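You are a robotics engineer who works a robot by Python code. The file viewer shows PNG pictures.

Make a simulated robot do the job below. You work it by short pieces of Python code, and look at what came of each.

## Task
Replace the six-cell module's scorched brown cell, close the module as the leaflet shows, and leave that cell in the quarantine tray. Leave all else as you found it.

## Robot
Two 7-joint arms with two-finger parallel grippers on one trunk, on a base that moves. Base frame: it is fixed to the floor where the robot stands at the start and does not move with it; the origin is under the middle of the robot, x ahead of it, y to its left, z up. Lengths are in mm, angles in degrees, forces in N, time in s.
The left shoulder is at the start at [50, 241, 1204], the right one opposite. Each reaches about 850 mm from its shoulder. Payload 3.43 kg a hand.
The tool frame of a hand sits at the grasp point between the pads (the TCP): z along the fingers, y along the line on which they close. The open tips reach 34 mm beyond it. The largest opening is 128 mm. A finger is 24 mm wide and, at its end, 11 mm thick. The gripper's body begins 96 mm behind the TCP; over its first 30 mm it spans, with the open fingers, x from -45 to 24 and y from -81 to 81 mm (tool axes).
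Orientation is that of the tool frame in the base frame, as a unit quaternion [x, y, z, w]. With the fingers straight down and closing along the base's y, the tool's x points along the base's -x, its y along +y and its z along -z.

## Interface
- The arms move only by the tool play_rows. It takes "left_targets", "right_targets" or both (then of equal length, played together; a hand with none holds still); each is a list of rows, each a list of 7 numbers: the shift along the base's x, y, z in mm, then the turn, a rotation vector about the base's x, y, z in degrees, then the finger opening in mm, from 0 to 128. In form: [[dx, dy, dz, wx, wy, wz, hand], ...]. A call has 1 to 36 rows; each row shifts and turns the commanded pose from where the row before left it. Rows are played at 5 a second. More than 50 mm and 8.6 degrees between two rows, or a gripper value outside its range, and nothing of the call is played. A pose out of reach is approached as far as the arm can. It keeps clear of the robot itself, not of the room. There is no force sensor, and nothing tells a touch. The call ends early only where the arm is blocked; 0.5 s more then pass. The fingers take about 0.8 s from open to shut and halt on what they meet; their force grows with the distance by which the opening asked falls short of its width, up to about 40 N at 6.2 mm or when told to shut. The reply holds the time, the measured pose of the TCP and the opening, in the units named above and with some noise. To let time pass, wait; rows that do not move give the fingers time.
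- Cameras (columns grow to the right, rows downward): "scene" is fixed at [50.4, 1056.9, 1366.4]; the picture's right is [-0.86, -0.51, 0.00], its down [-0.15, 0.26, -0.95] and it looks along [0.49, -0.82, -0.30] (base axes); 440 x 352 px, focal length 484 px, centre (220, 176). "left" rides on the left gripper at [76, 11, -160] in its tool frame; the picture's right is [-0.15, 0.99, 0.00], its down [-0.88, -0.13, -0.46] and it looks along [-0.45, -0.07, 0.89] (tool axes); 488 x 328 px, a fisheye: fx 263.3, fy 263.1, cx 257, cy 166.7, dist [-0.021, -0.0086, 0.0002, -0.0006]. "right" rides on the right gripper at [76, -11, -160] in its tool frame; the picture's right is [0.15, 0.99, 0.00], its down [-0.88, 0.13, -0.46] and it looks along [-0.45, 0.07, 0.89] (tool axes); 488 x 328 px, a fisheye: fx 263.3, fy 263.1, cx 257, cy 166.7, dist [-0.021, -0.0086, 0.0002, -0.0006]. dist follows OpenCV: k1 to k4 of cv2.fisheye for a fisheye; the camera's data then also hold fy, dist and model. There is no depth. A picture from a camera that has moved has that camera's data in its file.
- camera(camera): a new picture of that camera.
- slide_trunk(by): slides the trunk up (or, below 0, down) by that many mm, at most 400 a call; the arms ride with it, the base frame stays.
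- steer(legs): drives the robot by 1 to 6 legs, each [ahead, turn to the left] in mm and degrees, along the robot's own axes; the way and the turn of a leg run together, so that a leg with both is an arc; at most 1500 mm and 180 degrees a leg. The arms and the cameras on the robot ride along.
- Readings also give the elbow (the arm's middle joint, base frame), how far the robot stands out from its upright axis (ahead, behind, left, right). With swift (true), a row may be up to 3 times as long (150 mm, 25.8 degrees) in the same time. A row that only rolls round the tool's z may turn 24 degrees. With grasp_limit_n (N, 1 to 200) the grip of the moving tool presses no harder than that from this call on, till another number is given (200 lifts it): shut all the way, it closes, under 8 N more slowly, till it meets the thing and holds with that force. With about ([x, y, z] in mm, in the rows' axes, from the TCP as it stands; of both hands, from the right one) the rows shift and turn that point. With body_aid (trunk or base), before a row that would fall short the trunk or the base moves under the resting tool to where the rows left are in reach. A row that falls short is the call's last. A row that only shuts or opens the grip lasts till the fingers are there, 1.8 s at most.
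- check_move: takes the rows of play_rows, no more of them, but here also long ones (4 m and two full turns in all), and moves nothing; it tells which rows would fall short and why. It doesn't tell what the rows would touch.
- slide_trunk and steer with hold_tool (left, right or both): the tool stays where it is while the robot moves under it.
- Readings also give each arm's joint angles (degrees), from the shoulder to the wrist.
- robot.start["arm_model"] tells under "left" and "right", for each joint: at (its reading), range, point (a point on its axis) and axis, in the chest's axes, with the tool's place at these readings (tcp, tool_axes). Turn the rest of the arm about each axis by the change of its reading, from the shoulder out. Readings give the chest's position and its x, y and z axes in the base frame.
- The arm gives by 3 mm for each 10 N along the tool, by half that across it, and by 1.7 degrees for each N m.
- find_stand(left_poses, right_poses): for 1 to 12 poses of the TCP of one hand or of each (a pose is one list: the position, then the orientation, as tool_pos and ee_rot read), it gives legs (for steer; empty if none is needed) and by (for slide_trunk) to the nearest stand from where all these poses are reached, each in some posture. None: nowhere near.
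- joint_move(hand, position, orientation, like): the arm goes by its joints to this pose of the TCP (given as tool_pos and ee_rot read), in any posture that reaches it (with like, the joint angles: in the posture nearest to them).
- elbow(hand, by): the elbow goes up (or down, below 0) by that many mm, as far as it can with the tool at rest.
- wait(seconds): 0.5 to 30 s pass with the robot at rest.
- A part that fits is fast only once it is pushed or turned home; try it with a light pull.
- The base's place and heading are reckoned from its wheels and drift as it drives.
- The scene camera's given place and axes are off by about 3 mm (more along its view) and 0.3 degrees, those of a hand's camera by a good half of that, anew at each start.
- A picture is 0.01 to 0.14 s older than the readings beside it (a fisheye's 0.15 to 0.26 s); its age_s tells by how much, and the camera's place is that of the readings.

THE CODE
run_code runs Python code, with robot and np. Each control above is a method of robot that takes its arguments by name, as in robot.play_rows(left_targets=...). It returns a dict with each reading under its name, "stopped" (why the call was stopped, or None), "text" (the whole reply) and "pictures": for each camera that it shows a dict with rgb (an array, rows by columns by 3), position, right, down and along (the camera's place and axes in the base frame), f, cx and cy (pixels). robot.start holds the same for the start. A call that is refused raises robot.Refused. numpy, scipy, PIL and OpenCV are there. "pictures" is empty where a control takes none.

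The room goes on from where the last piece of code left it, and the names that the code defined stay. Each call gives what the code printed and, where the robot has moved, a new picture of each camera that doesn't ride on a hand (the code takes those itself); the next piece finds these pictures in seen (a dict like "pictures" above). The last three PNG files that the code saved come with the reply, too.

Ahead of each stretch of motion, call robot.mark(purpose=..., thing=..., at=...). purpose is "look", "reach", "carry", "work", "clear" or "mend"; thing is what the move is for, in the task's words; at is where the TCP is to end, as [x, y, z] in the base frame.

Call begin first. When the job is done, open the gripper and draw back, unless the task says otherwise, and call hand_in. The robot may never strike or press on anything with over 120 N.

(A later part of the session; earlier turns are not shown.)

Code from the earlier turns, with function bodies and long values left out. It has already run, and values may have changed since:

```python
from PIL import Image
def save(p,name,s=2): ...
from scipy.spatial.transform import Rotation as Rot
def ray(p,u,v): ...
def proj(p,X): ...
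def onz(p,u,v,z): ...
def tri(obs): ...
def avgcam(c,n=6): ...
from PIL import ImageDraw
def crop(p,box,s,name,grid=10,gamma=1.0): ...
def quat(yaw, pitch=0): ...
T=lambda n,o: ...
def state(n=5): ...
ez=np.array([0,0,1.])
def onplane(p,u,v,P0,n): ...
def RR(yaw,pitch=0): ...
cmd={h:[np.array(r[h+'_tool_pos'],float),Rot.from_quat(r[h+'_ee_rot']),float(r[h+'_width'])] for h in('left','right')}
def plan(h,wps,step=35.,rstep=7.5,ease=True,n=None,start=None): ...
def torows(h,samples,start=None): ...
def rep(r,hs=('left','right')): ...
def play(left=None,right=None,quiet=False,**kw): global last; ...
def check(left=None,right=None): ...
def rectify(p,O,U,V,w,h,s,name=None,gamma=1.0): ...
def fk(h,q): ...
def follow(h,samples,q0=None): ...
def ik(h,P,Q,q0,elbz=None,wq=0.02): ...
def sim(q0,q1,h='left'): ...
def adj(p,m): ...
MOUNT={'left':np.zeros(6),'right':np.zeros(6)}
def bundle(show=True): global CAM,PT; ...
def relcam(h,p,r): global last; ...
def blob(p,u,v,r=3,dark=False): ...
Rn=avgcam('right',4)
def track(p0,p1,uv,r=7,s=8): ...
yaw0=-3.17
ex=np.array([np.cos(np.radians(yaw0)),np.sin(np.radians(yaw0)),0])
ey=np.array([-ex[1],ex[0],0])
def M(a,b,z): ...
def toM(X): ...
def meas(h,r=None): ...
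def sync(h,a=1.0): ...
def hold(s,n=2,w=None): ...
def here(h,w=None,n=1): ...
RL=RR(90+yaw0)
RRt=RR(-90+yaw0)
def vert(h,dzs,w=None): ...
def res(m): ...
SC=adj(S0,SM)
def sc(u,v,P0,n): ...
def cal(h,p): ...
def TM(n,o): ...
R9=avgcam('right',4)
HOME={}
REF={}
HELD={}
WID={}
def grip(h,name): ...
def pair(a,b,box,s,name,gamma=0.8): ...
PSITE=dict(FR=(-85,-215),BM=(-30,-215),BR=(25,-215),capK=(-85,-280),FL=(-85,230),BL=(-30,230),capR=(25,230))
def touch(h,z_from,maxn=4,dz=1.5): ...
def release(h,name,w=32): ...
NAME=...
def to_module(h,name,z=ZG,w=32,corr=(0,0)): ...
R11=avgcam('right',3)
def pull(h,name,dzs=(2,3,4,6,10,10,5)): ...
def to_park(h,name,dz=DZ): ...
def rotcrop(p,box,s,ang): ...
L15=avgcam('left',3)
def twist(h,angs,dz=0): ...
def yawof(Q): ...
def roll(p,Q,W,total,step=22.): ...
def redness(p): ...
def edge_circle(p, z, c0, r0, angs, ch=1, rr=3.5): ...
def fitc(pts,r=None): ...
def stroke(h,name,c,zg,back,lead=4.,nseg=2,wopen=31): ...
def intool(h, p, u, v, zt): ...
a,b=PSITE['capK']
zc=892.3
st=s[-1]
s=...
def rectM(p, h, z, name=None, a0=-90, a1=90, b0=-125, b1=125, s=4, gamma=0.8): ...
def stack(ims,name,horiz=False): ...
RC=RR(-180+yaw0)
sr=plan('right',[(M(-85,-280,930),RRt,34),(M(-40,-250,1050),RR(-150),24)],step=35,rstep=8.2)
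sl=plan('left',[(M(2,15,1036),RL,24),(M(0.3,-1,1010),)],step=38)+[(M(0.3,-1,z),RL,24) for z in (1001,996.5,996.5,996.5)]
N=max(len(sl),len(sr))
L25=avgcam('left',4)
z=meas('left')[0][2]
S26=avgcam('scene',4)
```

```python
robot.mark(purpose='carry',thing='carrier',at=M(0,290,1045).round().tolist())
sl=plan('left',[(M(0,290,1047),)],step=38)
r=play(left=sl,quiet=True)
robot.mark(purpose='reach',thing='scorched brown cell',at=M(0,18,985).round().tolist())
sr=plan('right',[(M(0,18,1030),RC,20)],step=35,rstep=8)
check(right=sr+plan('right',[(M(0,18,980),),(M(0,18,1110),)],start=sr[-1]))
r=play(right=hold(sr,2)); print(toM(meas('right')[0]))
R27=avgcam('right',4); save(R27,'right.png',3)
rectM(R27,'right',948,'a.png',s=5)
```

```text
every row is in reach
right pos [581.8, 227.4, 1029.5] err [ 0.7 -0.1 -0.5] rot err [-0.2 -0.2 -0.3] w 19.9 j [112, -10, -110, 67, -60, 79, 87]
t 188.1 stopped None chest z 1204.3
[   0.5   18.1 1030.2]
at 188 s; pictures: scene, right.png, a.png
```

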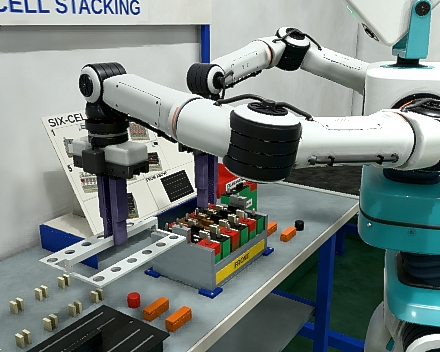

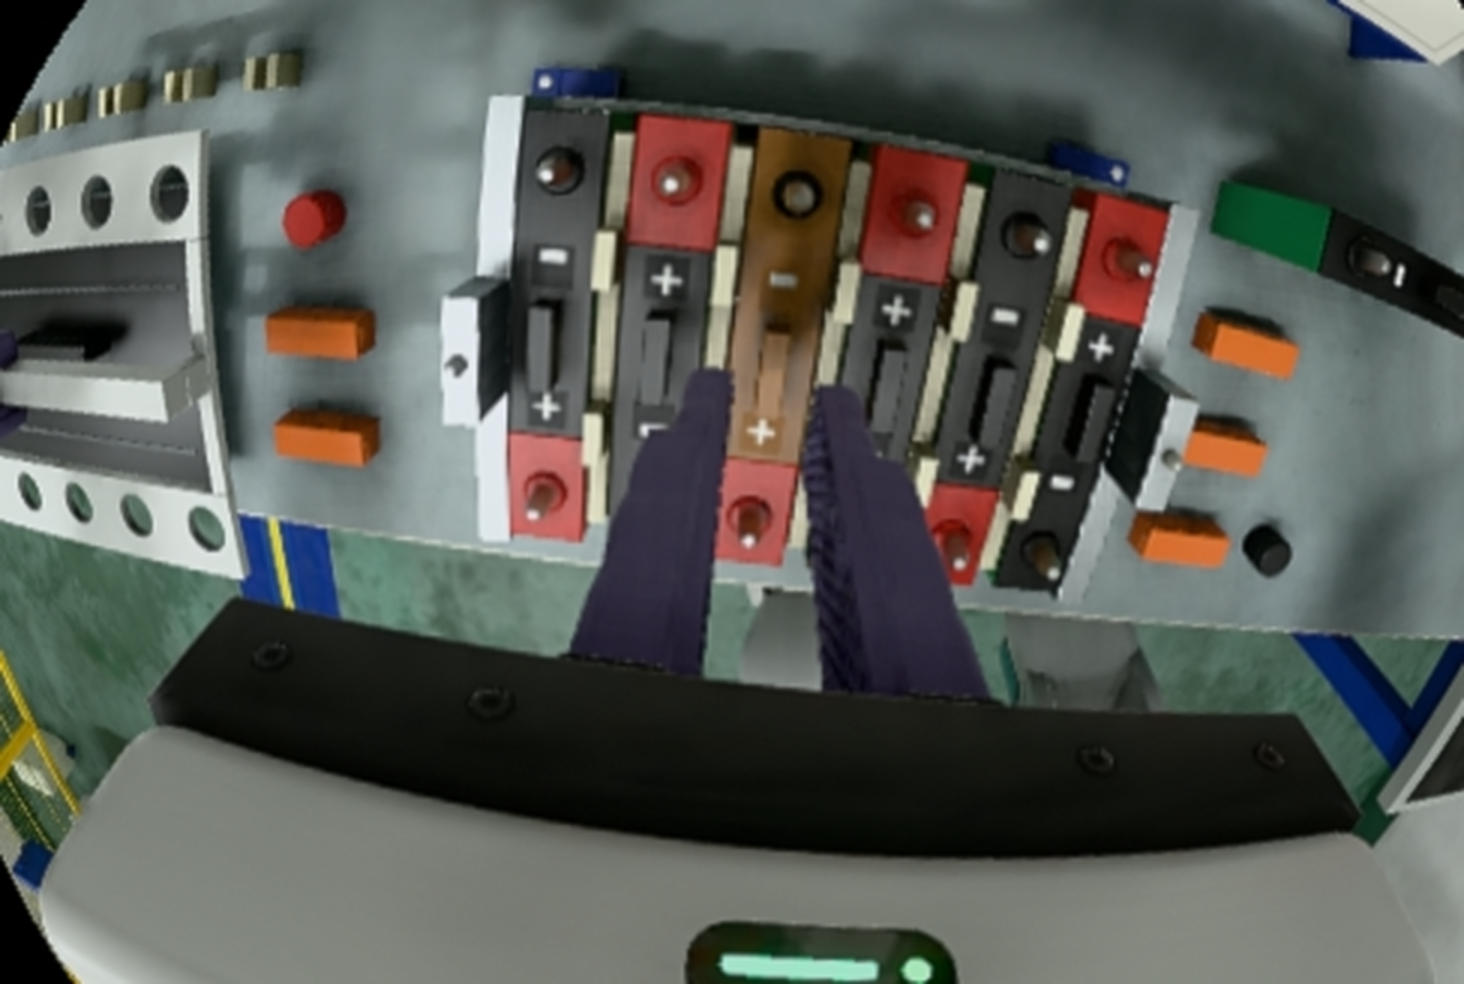

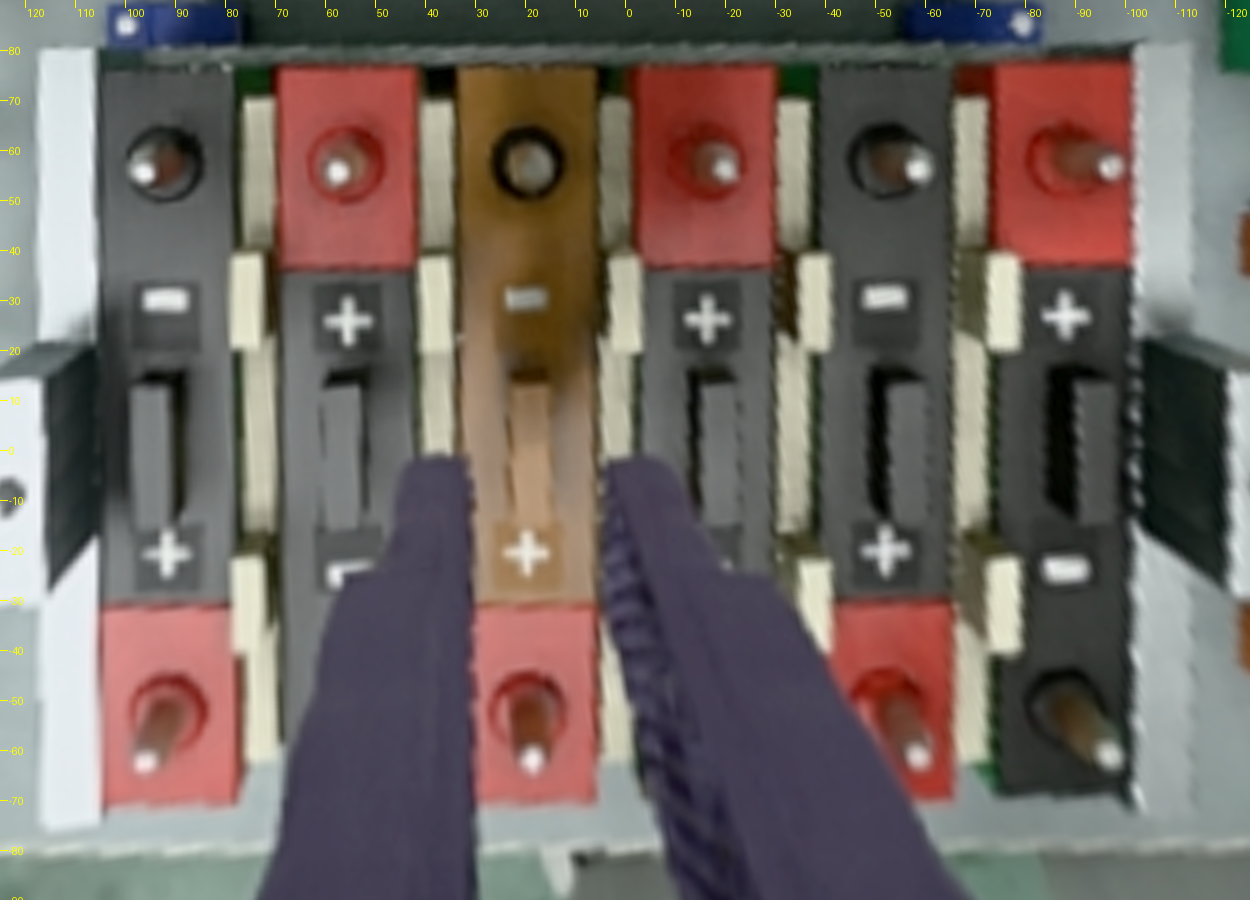

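```python
# nominal camera in the tool frame
def nomcam(h):
    s=1 if h=='left' else -1
    al=np.array([-0.451,-0.0672*s,0.890]); ri=np.array([-0.1468*s,0.9892,0]); al/=np.linalg.norm(al); ri-=al*(ri@al); ri/=np.linalg.norm(ri)
    p=dict(R27 if h=='right' else L25); p.update(position=np.array([76,11*s,-160.]),right=ri,along=al,down=np.cross(al,ri)); return p
def tool_pt(h,u,v,zt): return onplane(adj(nomcam(h),MOUNT[h]),u,v,np.array([0,0,zt]),ez)
print('right bias',tool_pt('right',255.6,144.4,20.5).round(1),'left bias',tool_pt('left',256.7,148,21.7).round(1))
print('busbar in right',[tool_pt('right',u,v,19.8).round(1) for u,v in [(248,108),(273,111),(262,177),(241.5,175)]])
q=cal('right',R27)
for n,(u,v) in dict(plus=(253.6,143.6),stud1=(265.5,65),stud2=(250,179.5),tab1=(259,111),tab2=(256.5,137.5)).items():
    print(n,toM(onz(q,u,v,948)),toM(onz(q,u,v,961)))
crop(R27,(225,35,300,195),7,'a.png')
```

```text
right bias [ 1.9 -0.7 20.5] left bias [-1.4  0.7 21.7]
busbar in right [array([ 28.8, -10. ,  19.8]), array([29.2,  7.6, 19.8]), array([-24.4,   8.1,  19.8]), array([-24.9,  -8. ,  19.8])]
plus [-20.7  19.3 948. ] [-15.5  19.9 961. ]
stud1 [ 56.8  19.2 948. ] [ 57.8  19.8 961. ]
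stud2 [-61.4  17.6 948. ] [-54.   18.3 961. ]
tab1 [ 12.8  18.8 948. ] [ 16.2  19.4 961. ]
tab2 [-14.   17.4 948. ] [ -9.1  18.1 961. ]
at 188 s; pictures: a.png
```

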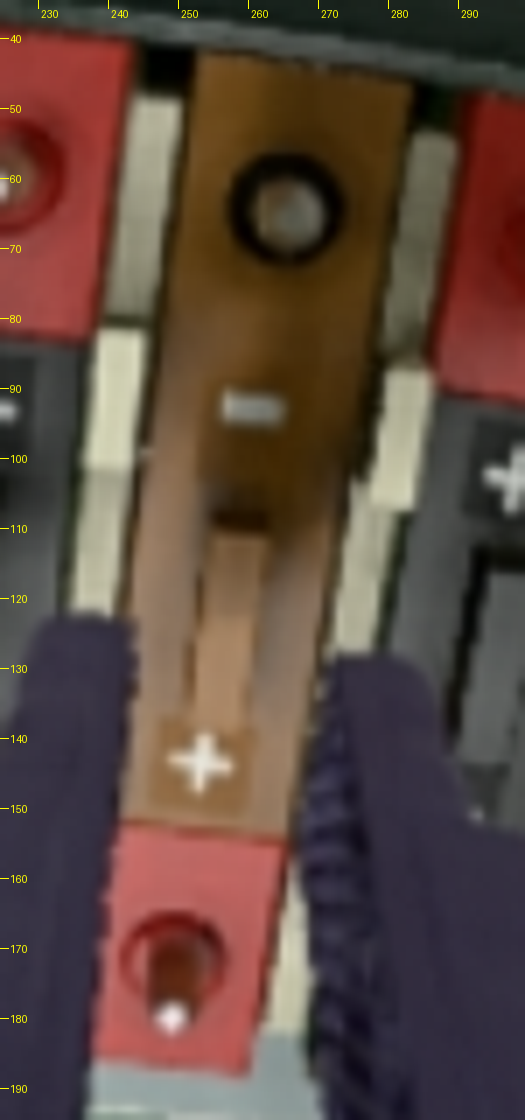

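```python
sync('right')
s=plan('right',[(M(0.8,18.5,995),RC,19)],step=18)+[(M(0.8,18.5,z),RC,19) for z in (989,986,986,986)]
r=play(right=s); print(toM(meas('right')[0]))
R28=avgcam('right',4); crop(R28,(205,25,315,225),6,'a.png')
rectM(R28,'right',948,'b.png',b0=-30,b1=70,s=6)
```

```text
right pos [582.3, 227.1, 986.7] err [ 0.4 -0.8  0.7] rot err [ 0.1 -0.1 -0.3] w 19.9 j [108, -10, -112, 68, -63, 74, 88]
t 189.6 stopped None chest z 1204.2
[  0.3  17.6 986.4]
at 190 s; pictures: scene, a.png, b.png
```

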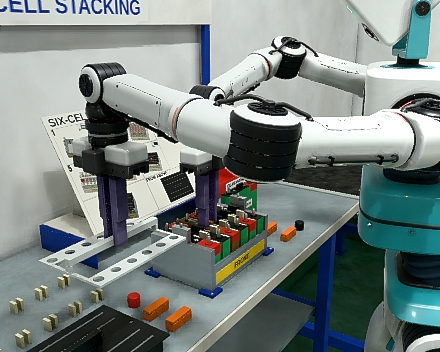

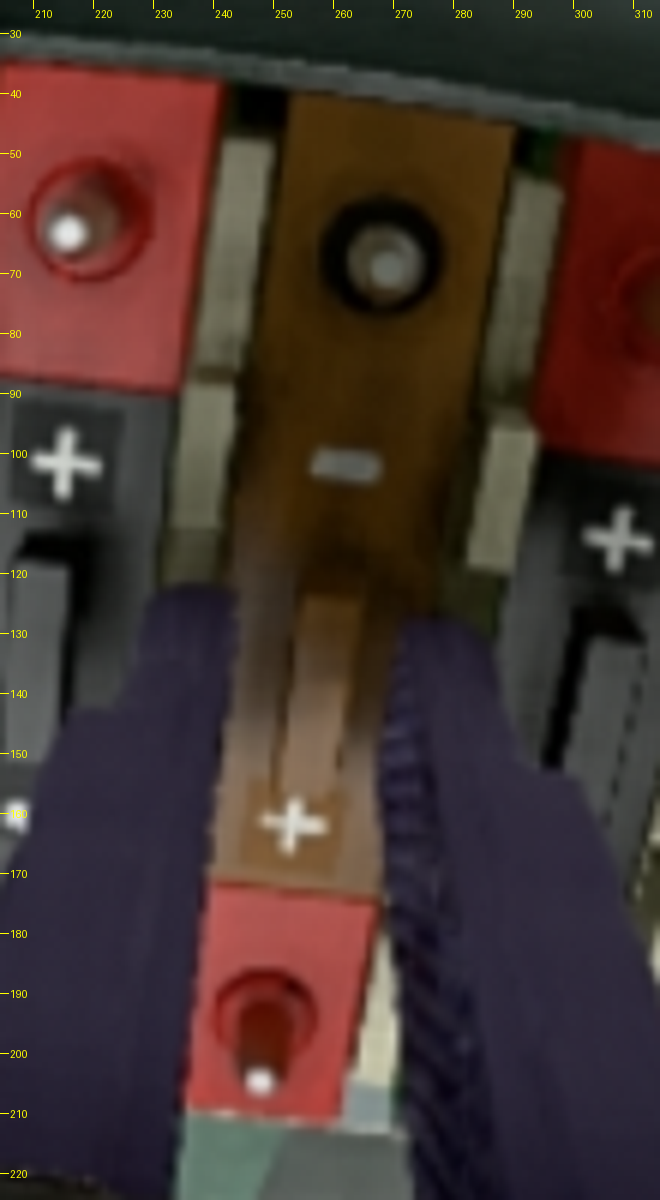

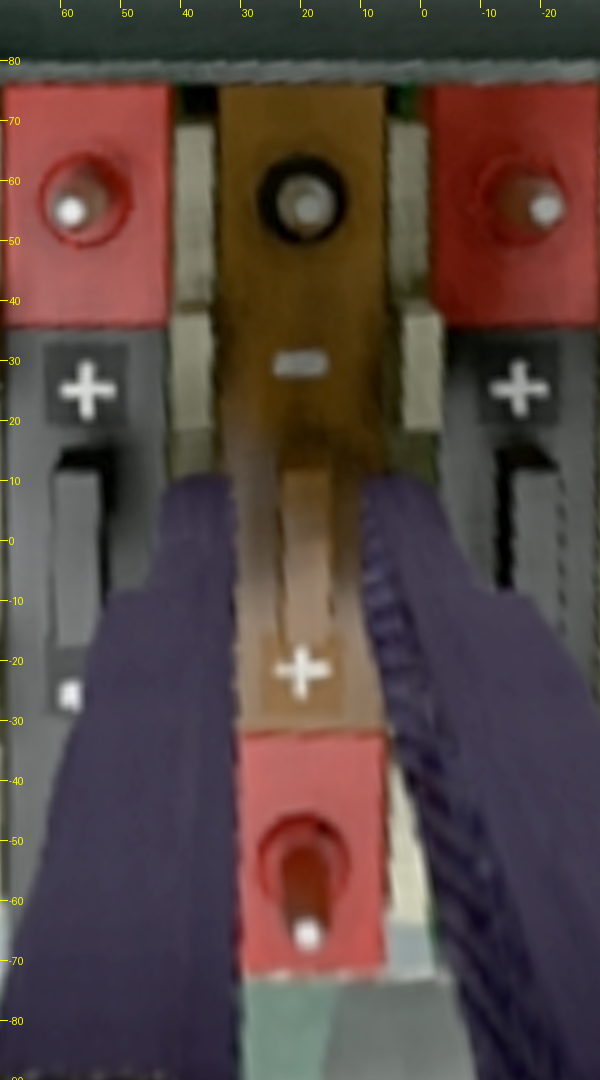

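```python
NAME['cell']='scorched brown cell'; NAME['spare']='spare green cell'
p,Q,W=cmd['right']; Q=Rot.from_euler('z',0.35,degrees=True)*Q; p=p-ez*1.5-ey*0.2
play(right=[(p,Q,19)],quiet=True)
grip('right','cell'); CMD_cell=[cmd['right'][0].copy(),cmd['right'][1]]
robot.mark(purpose='work',thing=NAME['cell'],at=(cmd['right'][0]+ez*125).round().tolist())
r=play(right=vert('right',[2,3,3,3,0,0])); print(toM(meas('right')[0]))
p=avgcam('right',4); pair(REF['cell'],p,(205,25,315,225),6,'a.png')
```

```text
cell gripped 7.7 at [  0.1  18.1 984. ] cmd [  0.8  18.3 984.5] rot [ 0.09 -0.1  -0.03]
right pos [581.9, 228.4, 991.4] err [-0.   0.7 -4.1] rot err [ 0.1  0.1 -0. ] w 7.7 j [109, -10, -112, 68, -62, 75, 88]
t 192.6 stopped None chest z 1204.2
[  0.2  18.8 992.2]
at 193 s; pictures: scene, a.png
```

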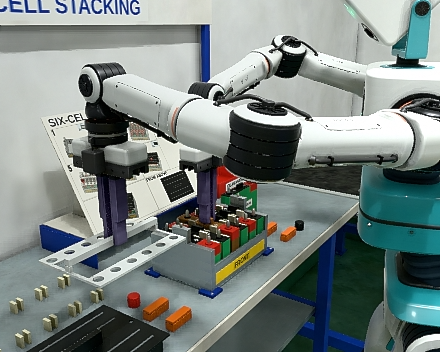

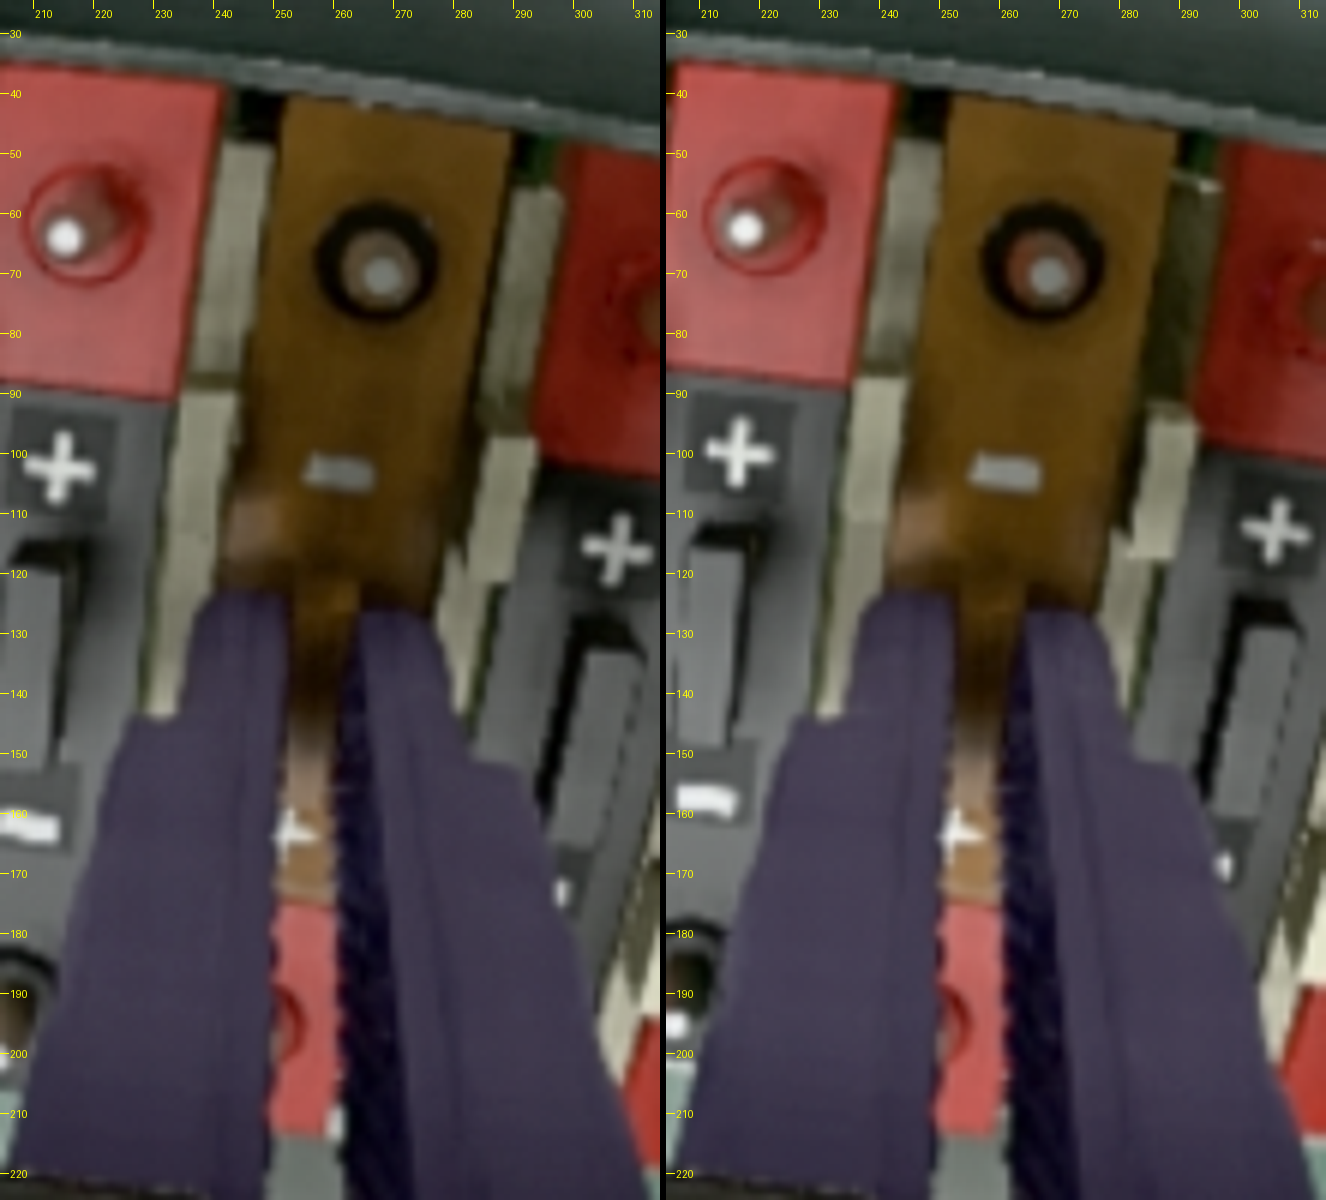

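```python
r=play(right=vert('right',[5,10,15,15,15,15,15,12,8,4,0,0])); print(toM(meas('right')[0]))
OUT_cell=meas('right')
HELD['cell']=avgcam('right',4); save(HELD['cell'],'right.png',3)
S29=avgcam('scene',4); crop(S29,(135,130,305,305),7,'b.png',gamma=0.8)
```

```text
right pos [580.1, 226.9, 1109.6] err [-1.8 -0.8  0.1] rot err [ 0.2 -0.   0.1] w 7.7 j [118, -9, -104, 62, -57, 88, 84]
t 196.0 stopped None chest z 1204.2
[  -1.1   17.7 1109.4]
at 196 s; pictures: scene, right.png, b.png
```

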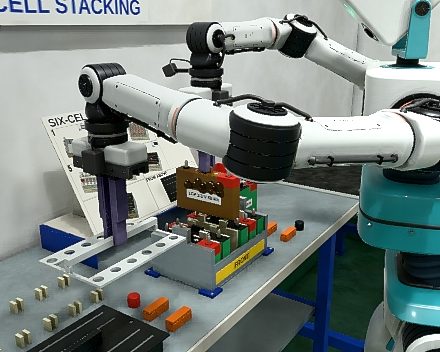

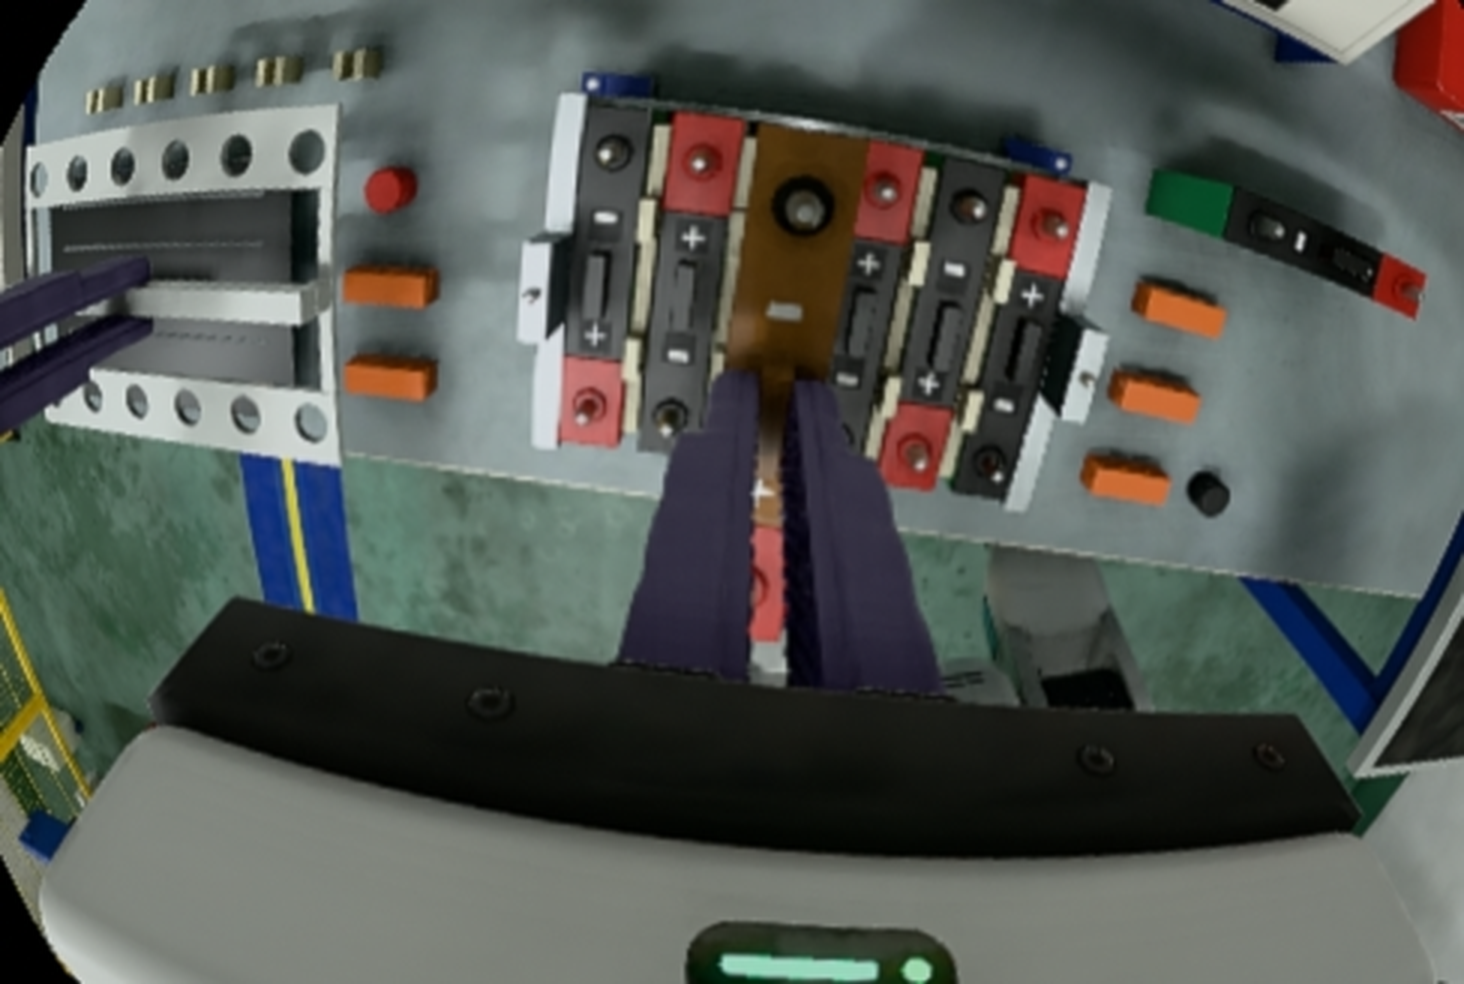

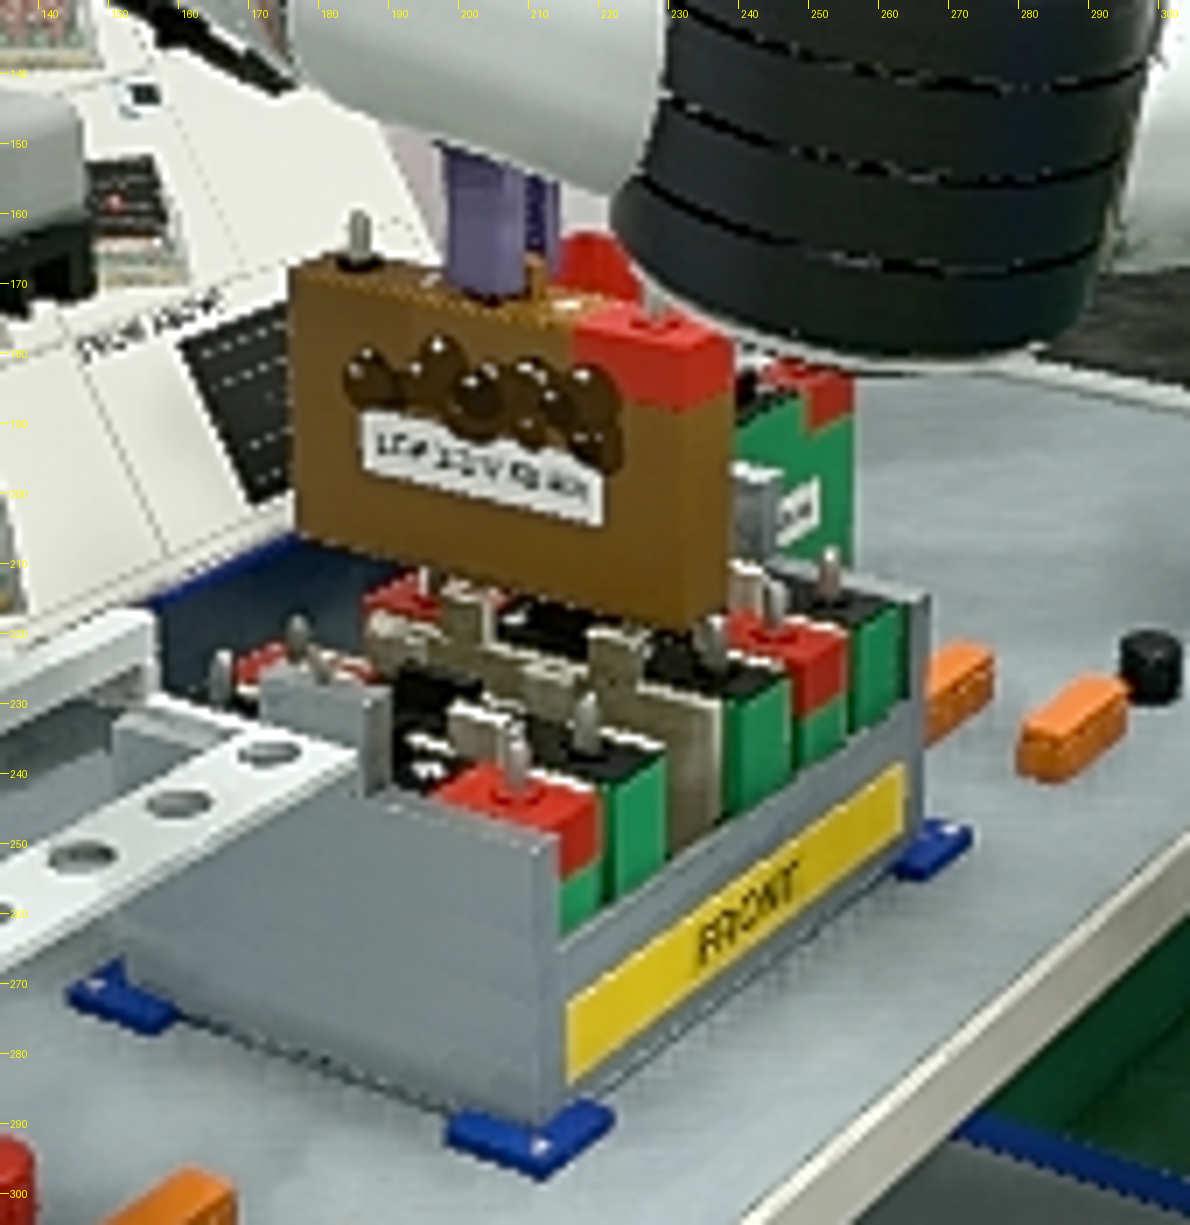

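```python
bundle(False)
q=CAM['R1']; q3=CAM['R3']
TB=lambda n,o: print(n,*tri(o))
TB('FR top',[(q,31.7,130.7),(CAM['L1'],12,213),(q3,402/3,592/3),(SC,251,169)])
TB('FL top',[(q,91.5,161.3),(q3,707/3,590/3)])
TB('BR top',[(q,32,175),(SC,218.5,163)])
for n,(u,v) in dict(FLb=(101,151.5),FRb=(44.3,123)).items(): print(n,onz(q,u,v,851).round())
print('wall',onz(SC,1,261,851).round(),onz(SC,39,245,851).round())
for x in (900,950,1000): print('post',onplane(SC,206,150,np.array([x,0,0.]),np.array([1.,0,0])).round())
print('leaflet R',onz(q,148.5,179.5,915).round())
crop(Rn,(120,165,320,235),7,'a.png')
Rt=RRt
tp=np.array([830,-268,983.]); 
path=plan('right',[(M(8,-60,1128),RC),(M(60,-300,1122),RR(-135)),(tp+[-15,5,85],Rt),(tp+[0,0,25],),(tp,)],step=30,rstep=6); print(len(path)); check(right=path)
```

```text
FR top [ 770.7 -348.5  904. ] [array([ 0.3, -0.3]), array([-0.2,  0.1]), array([-0.3, -0.4]), array([-0.4, -0.1])]
FL top [ 770.1 -148.5  912.1] [array([ 0.2, -1.4]), array([0.3, 1.6])]
BR top [ 904.5 -358.2  903.2] [array([ 0. , -0.2]), array([-0.1, -0.1])]
FLb [ 783. -159.  851.]
FRb [ 772. -351.  851.]
wall [999. 458. 851.] [994. 355. 851.]
post [ 900. -270.  970.]
post [ 950. -348.  947.]
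post [1000. -427.  923.]
leaflet R [760. -12. 915.]
24
every row is in reach
at 196 s; pictures: scene, a.png
```

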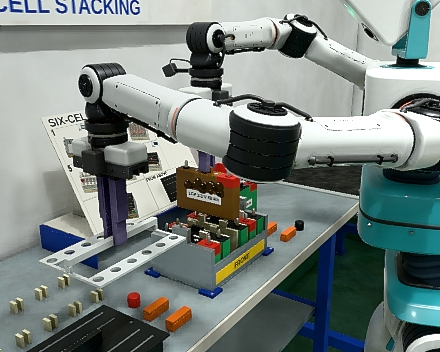

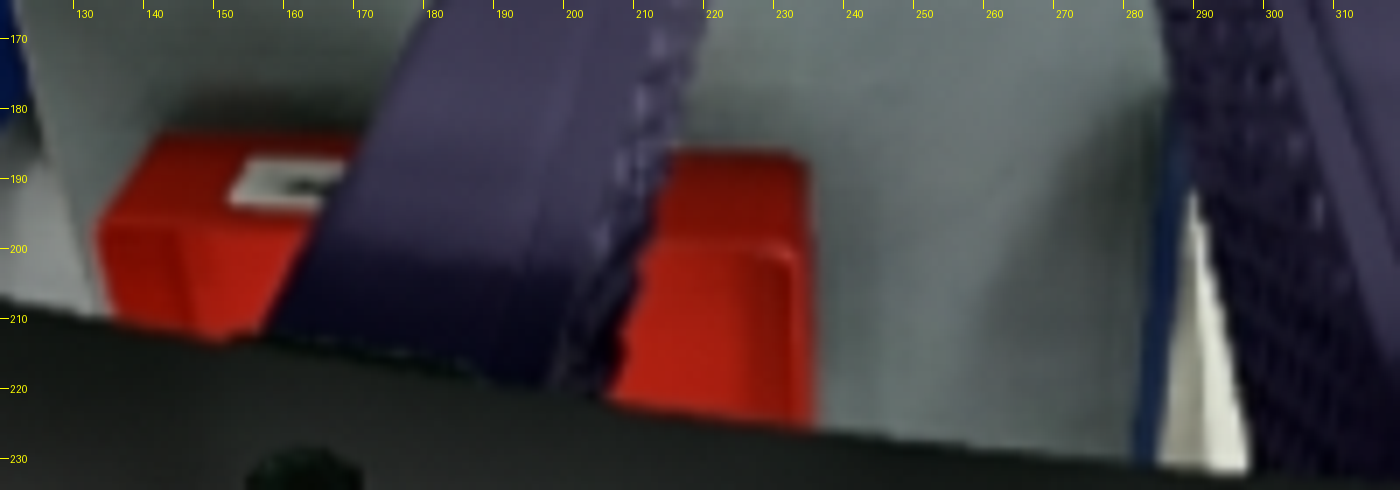

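```python
tp=np.array([836,-255,983.])
robot.mark(purpose='carry',thing=NAME['cell'],at=tp.tolist())
path=plan('right',[(M(6,-50,1130),RC),(M(70,-290,1128),RR(-135)),(tp+[-25,8,100],RR(-98)),(tp+[0,0,66],RRt)],step=32,rstep=6)
r=play(right=hold(path,2)); 
R30=avgcam('right',4); save(R30,'right.png',3)
```

```text
right pos [834.1, -255.7, 1047.2] err [-1.9 -0.7 -1.8] rot err [-0.2  0.2 -0.1] w 7.7 j [105, 44, -104, 50, -79, 94, -67]
t 201.3 stopped None chest z 1204.5
at 201 s; pictures: scene, right.png
```

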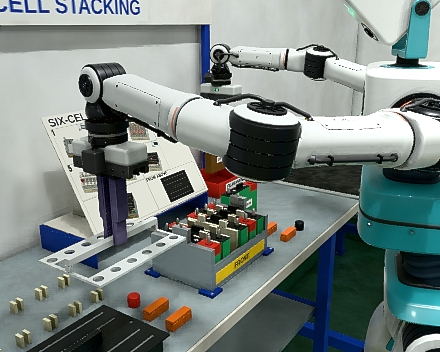

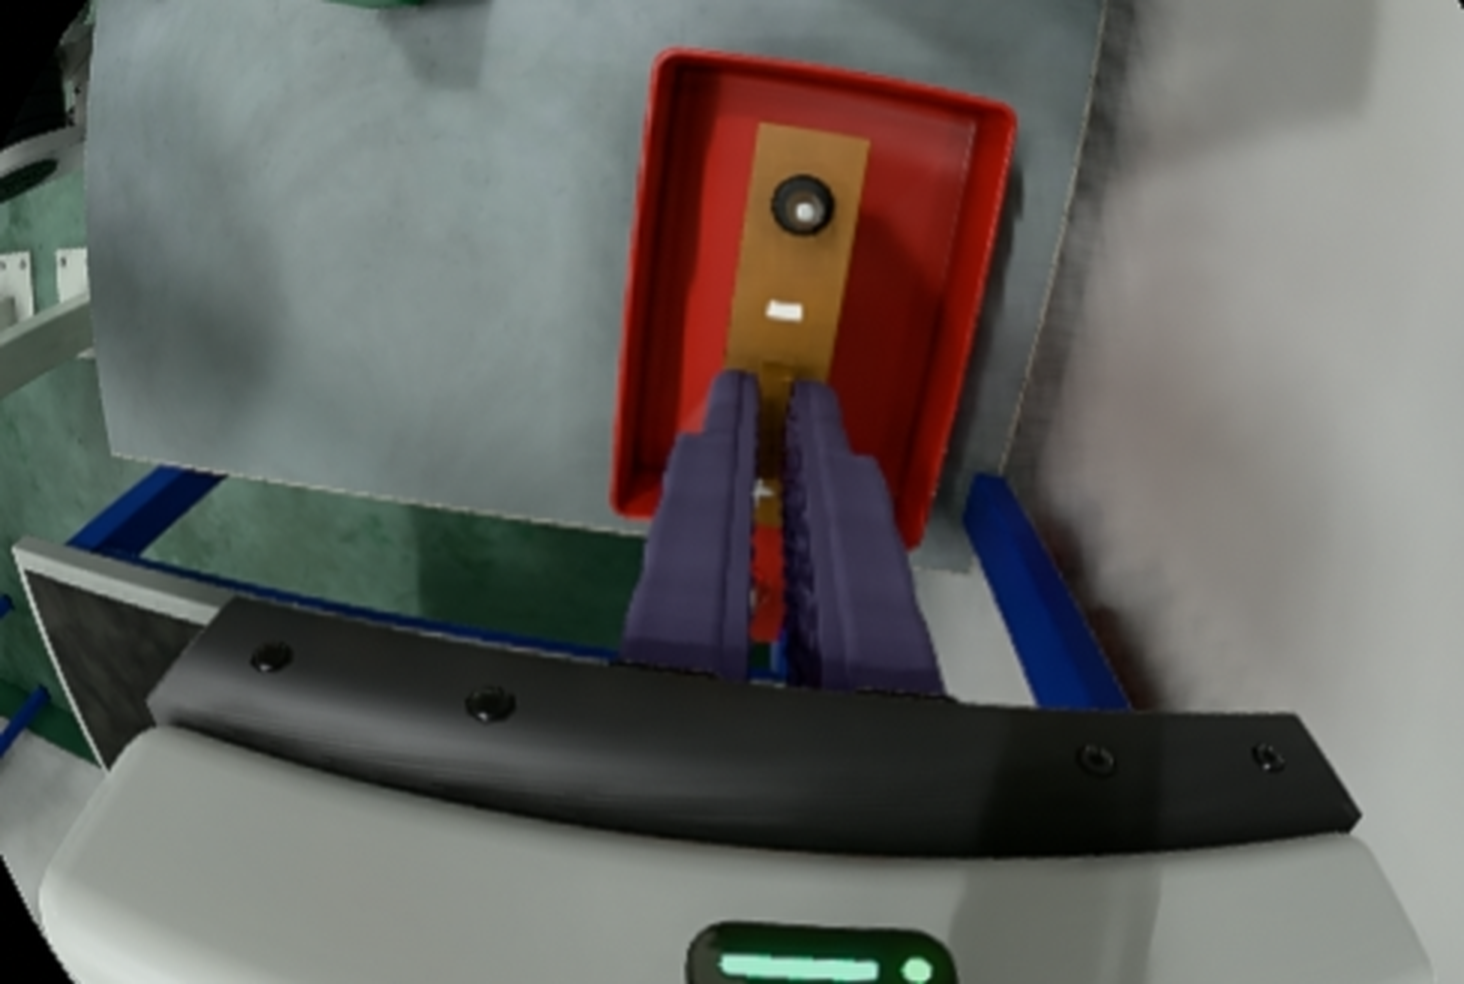

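```python
q=cal('right',R30); cs=np.array([onz(q,u/3,v/3,904) for u,v in [(655,48),(1019,106),(611,513),(922,550)]]); print(cs.round(),cs.mean(0))
ctr=cs.mean(0); assert abs(ctr[1]-(-255))<10
p=cmd['right'][0]; y=ctr[1]-2
s=plan('right',[(np.array([838,y,992.]),)],step=20)+[(np.array([838,y,z]),RRt,0) for z in (987,984,982,982)]
r=play(right=s); print(meas('right')[0])
for i in range(3):
    z0=meas('right')[0][2]; r=play(right=vert('right',[-2,0])); z1=meas('right')[0][2]; print(z1)
    if z0-z1<0.9: break
R31=avgcam('right',4); save(R31,'right.png',2)
```

```text
[[ 781. -149.  904.]
 [ 920. -155.  904.]
 [ 771. -345.  904.]
 [ 911. -351.  904.]] [ 845.73462536 -250.14849987  904.        ]
right pos [837.0, -251.1, 983.1] err [-1.   1.   1.1] rot err [ 0.1  0.2 -0.1] w 7.7 j [98, 44, -104, 52, -80, 87, -66]
t 203.0 stopped None chest z 1204.5
[ 836.88064183 -251.58251241  983.5633486 ]
right pos [837.2, -251.1, 983.1] err [-0.8  1.   3.1] rot err [ 0.   0.3 -0.1] w 7.7 j [98, 44, -104, 51, -80, 87, -66]
t 203.5 stopped None chest z 1204.2
982.9142168547675
at 204 s; pictures: scene, right.png
```

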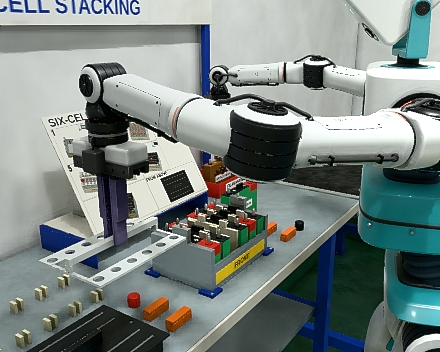

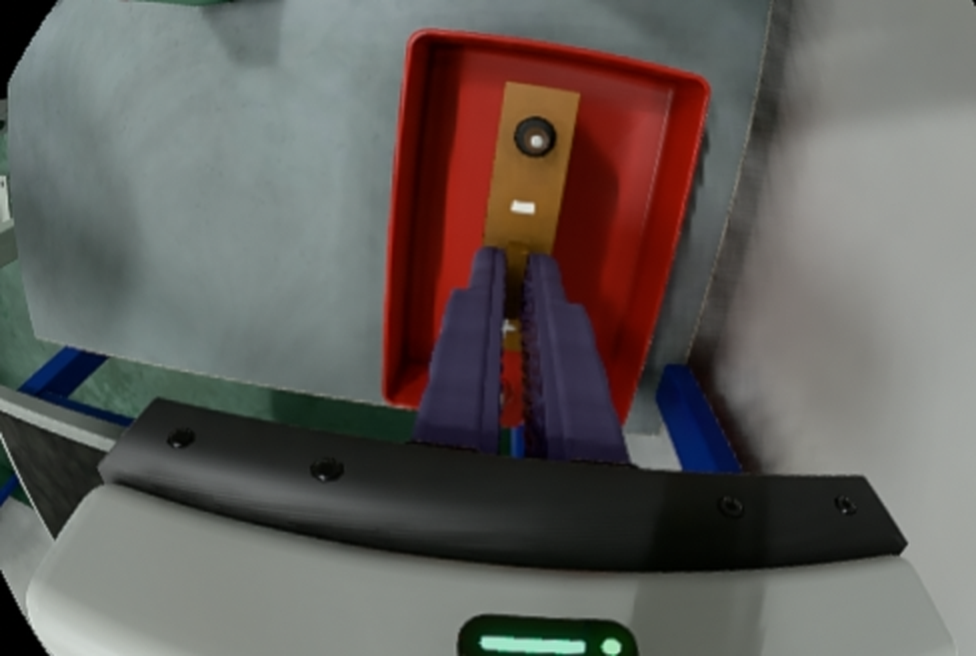

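```python
robot.mark(purpose='clear',thing=NAME['cell'],at=[837,-251,1015])
p,Q,W=cmd['right']; p1=np.array([p[0],p[1],982.5])
play(right=[(p1,Q,0),(p1,Q,20),(p1,Q,20)],quiet=True)
robot.mark(purpose='reach',thing=NAME['spare'],at=[651,-50,979])
RS=RR(-93.7)
s=plan('right',[(p1+[0,0,30],),([745,-205,1030],),([655,-58,1022],RS),([651,-50,1008],)],step=36)
r=play(right=hold(s,2)); print(meas('right')[0])
R32=avgcam('right',4); save(R32,'right.png',3)
S32=avgcam('scene',4); crop(S32,(190,135,290,225),10,'b.png',gamma=0.8)
```

```text
right pos [650.0, -49.4, 1006.7] err [-1.   0.6 -1.3] rot err [-0.2  0.   0.1] w 19.4 j [107, 42, -105, 104, -79, 84, -12]
t 207.7 stopped None chest z 1205.8
[ 649.11277286  -49.90969575 1006.39235855]
at 208 s; pictures: scene, right.png, b.png
```

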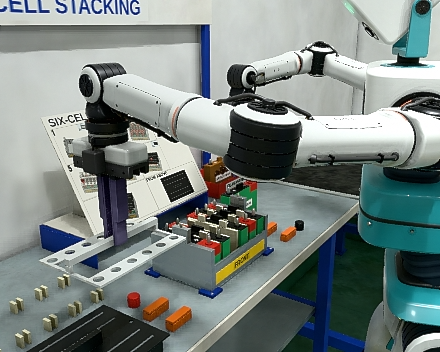

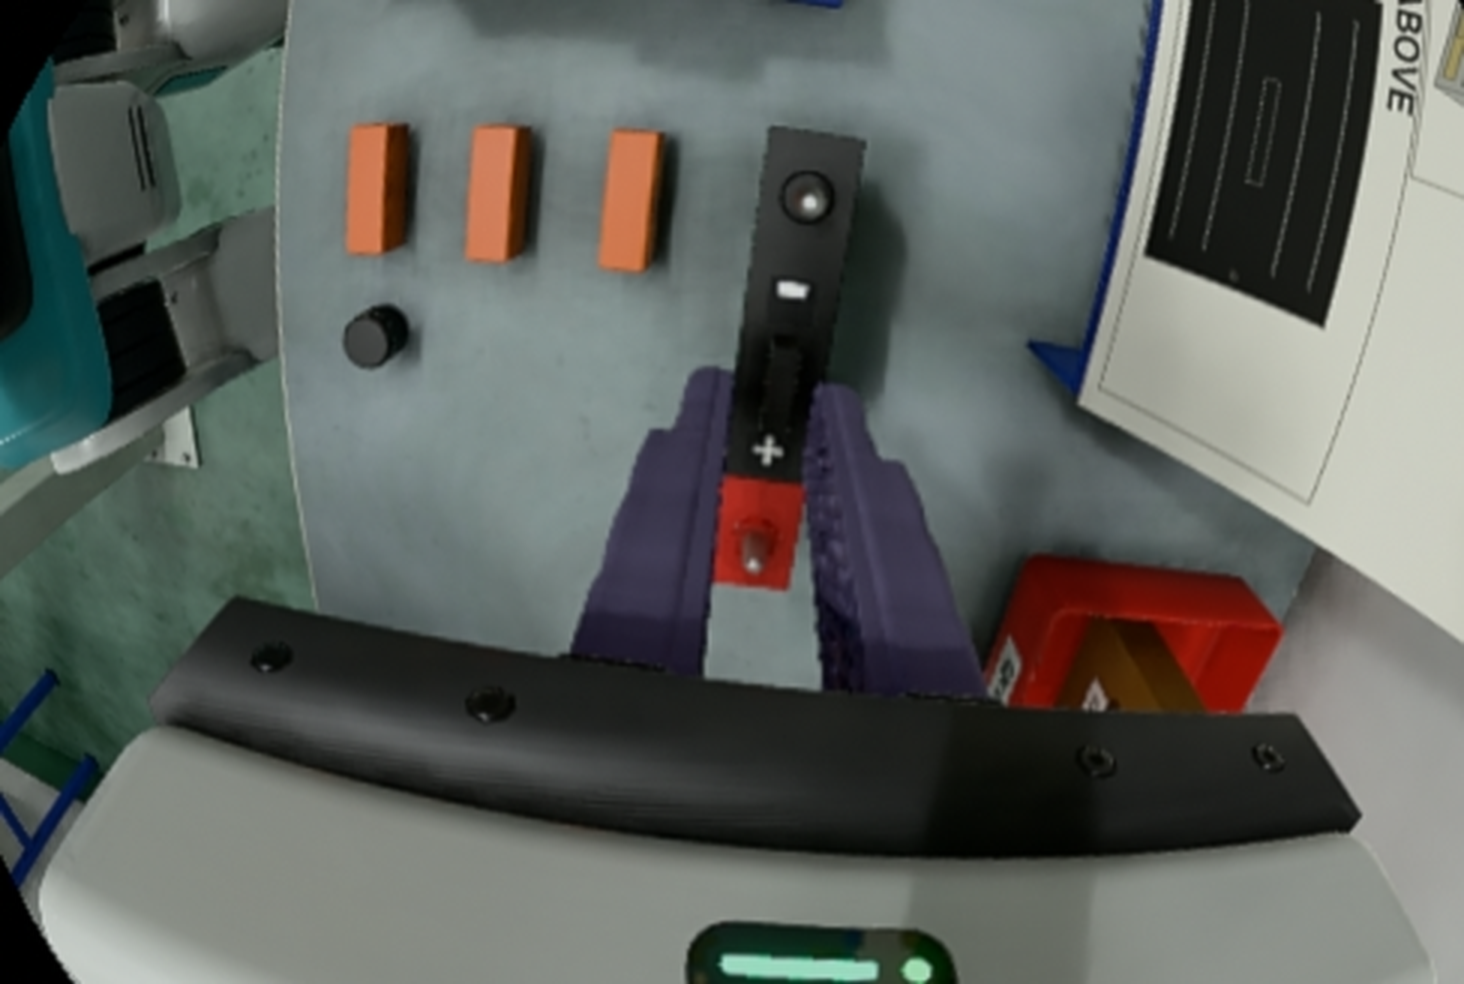

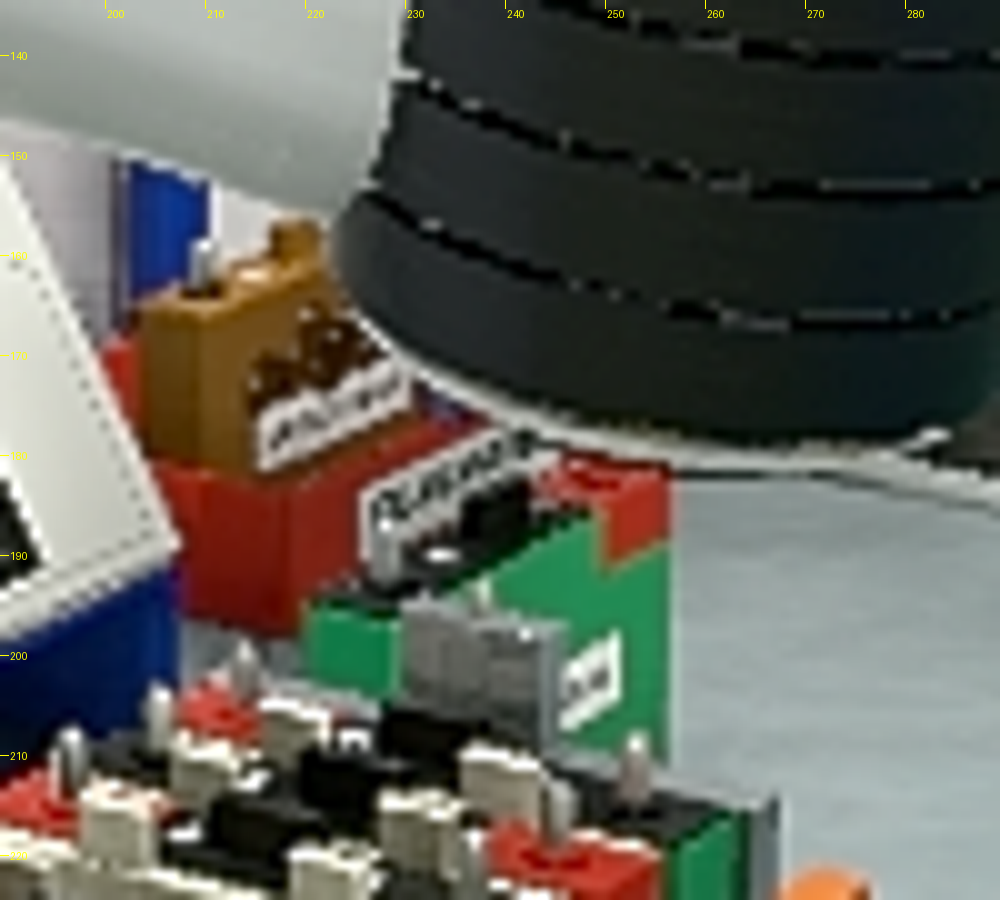

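```python
pair(R32,R28,(225,30,305,225),6,'a.png',gamma=0.7)
def feats(p,guess,zt):
    out={}
    for n,(u,v,r) in guess.items():
        uv=blob(p,u,v,r); out[n]=tool_pt('right',*uv,zt)
    return out
gb=dict(minus=(261,103,8),plus=(253.5,162,7),sM=(268.5,69,3),sP=(247.8,204.5,3))
gs=dict(minus=(263.7,96.3,7),plus=(255.5,150,6),sM=(269.5,66.7,3),sP=(251,188,3))
for p,g,zt in ((R28,gb,986.4-948),(R32,gs,63.5)):
    f=feats(p,g,zt); print({k:v.round(2).tolist() for k,v in f.items() if k in('minus','plus')},np.linalg.norm(f['minus']-f['plus']).round(2))
    f=feats(p,g,zt-18); print({k:v.round(2).tolist() for k,v in f.items() if k in('sM','sP')},np.linalg.norm(f['sM']-f['sP']).round(2))
f=feats(REF['cell'],dict(minus=(261,103.3,8)),36); print(f,tool_pt('right',*blob(REF['cell'],267.8,70.3,3),18))
```

```text
{'minus': [30.15, 0.07, 38.4], 'plus': [-21.24, 1.03, 38.4]} 51.4
{'sM': [58.14, 0.62, 20.4], 'sP': [-53.0, 0.63, 20.4]} 111.14
{'minus': [29.86, 1.85, 63.5], 'plus': [-21.2, 2.49, 63.5]} 51.07
{'sM': [57.33, 1.87, 45.5], 'sP': [-51.49, 2.16, 45.5]} 108.82
{'minus': array([29.61326685, -0.97914568, 36.        ])} [57.22188557 -0.3092671  18.        ]
at 208 s; pictures: a.png
```

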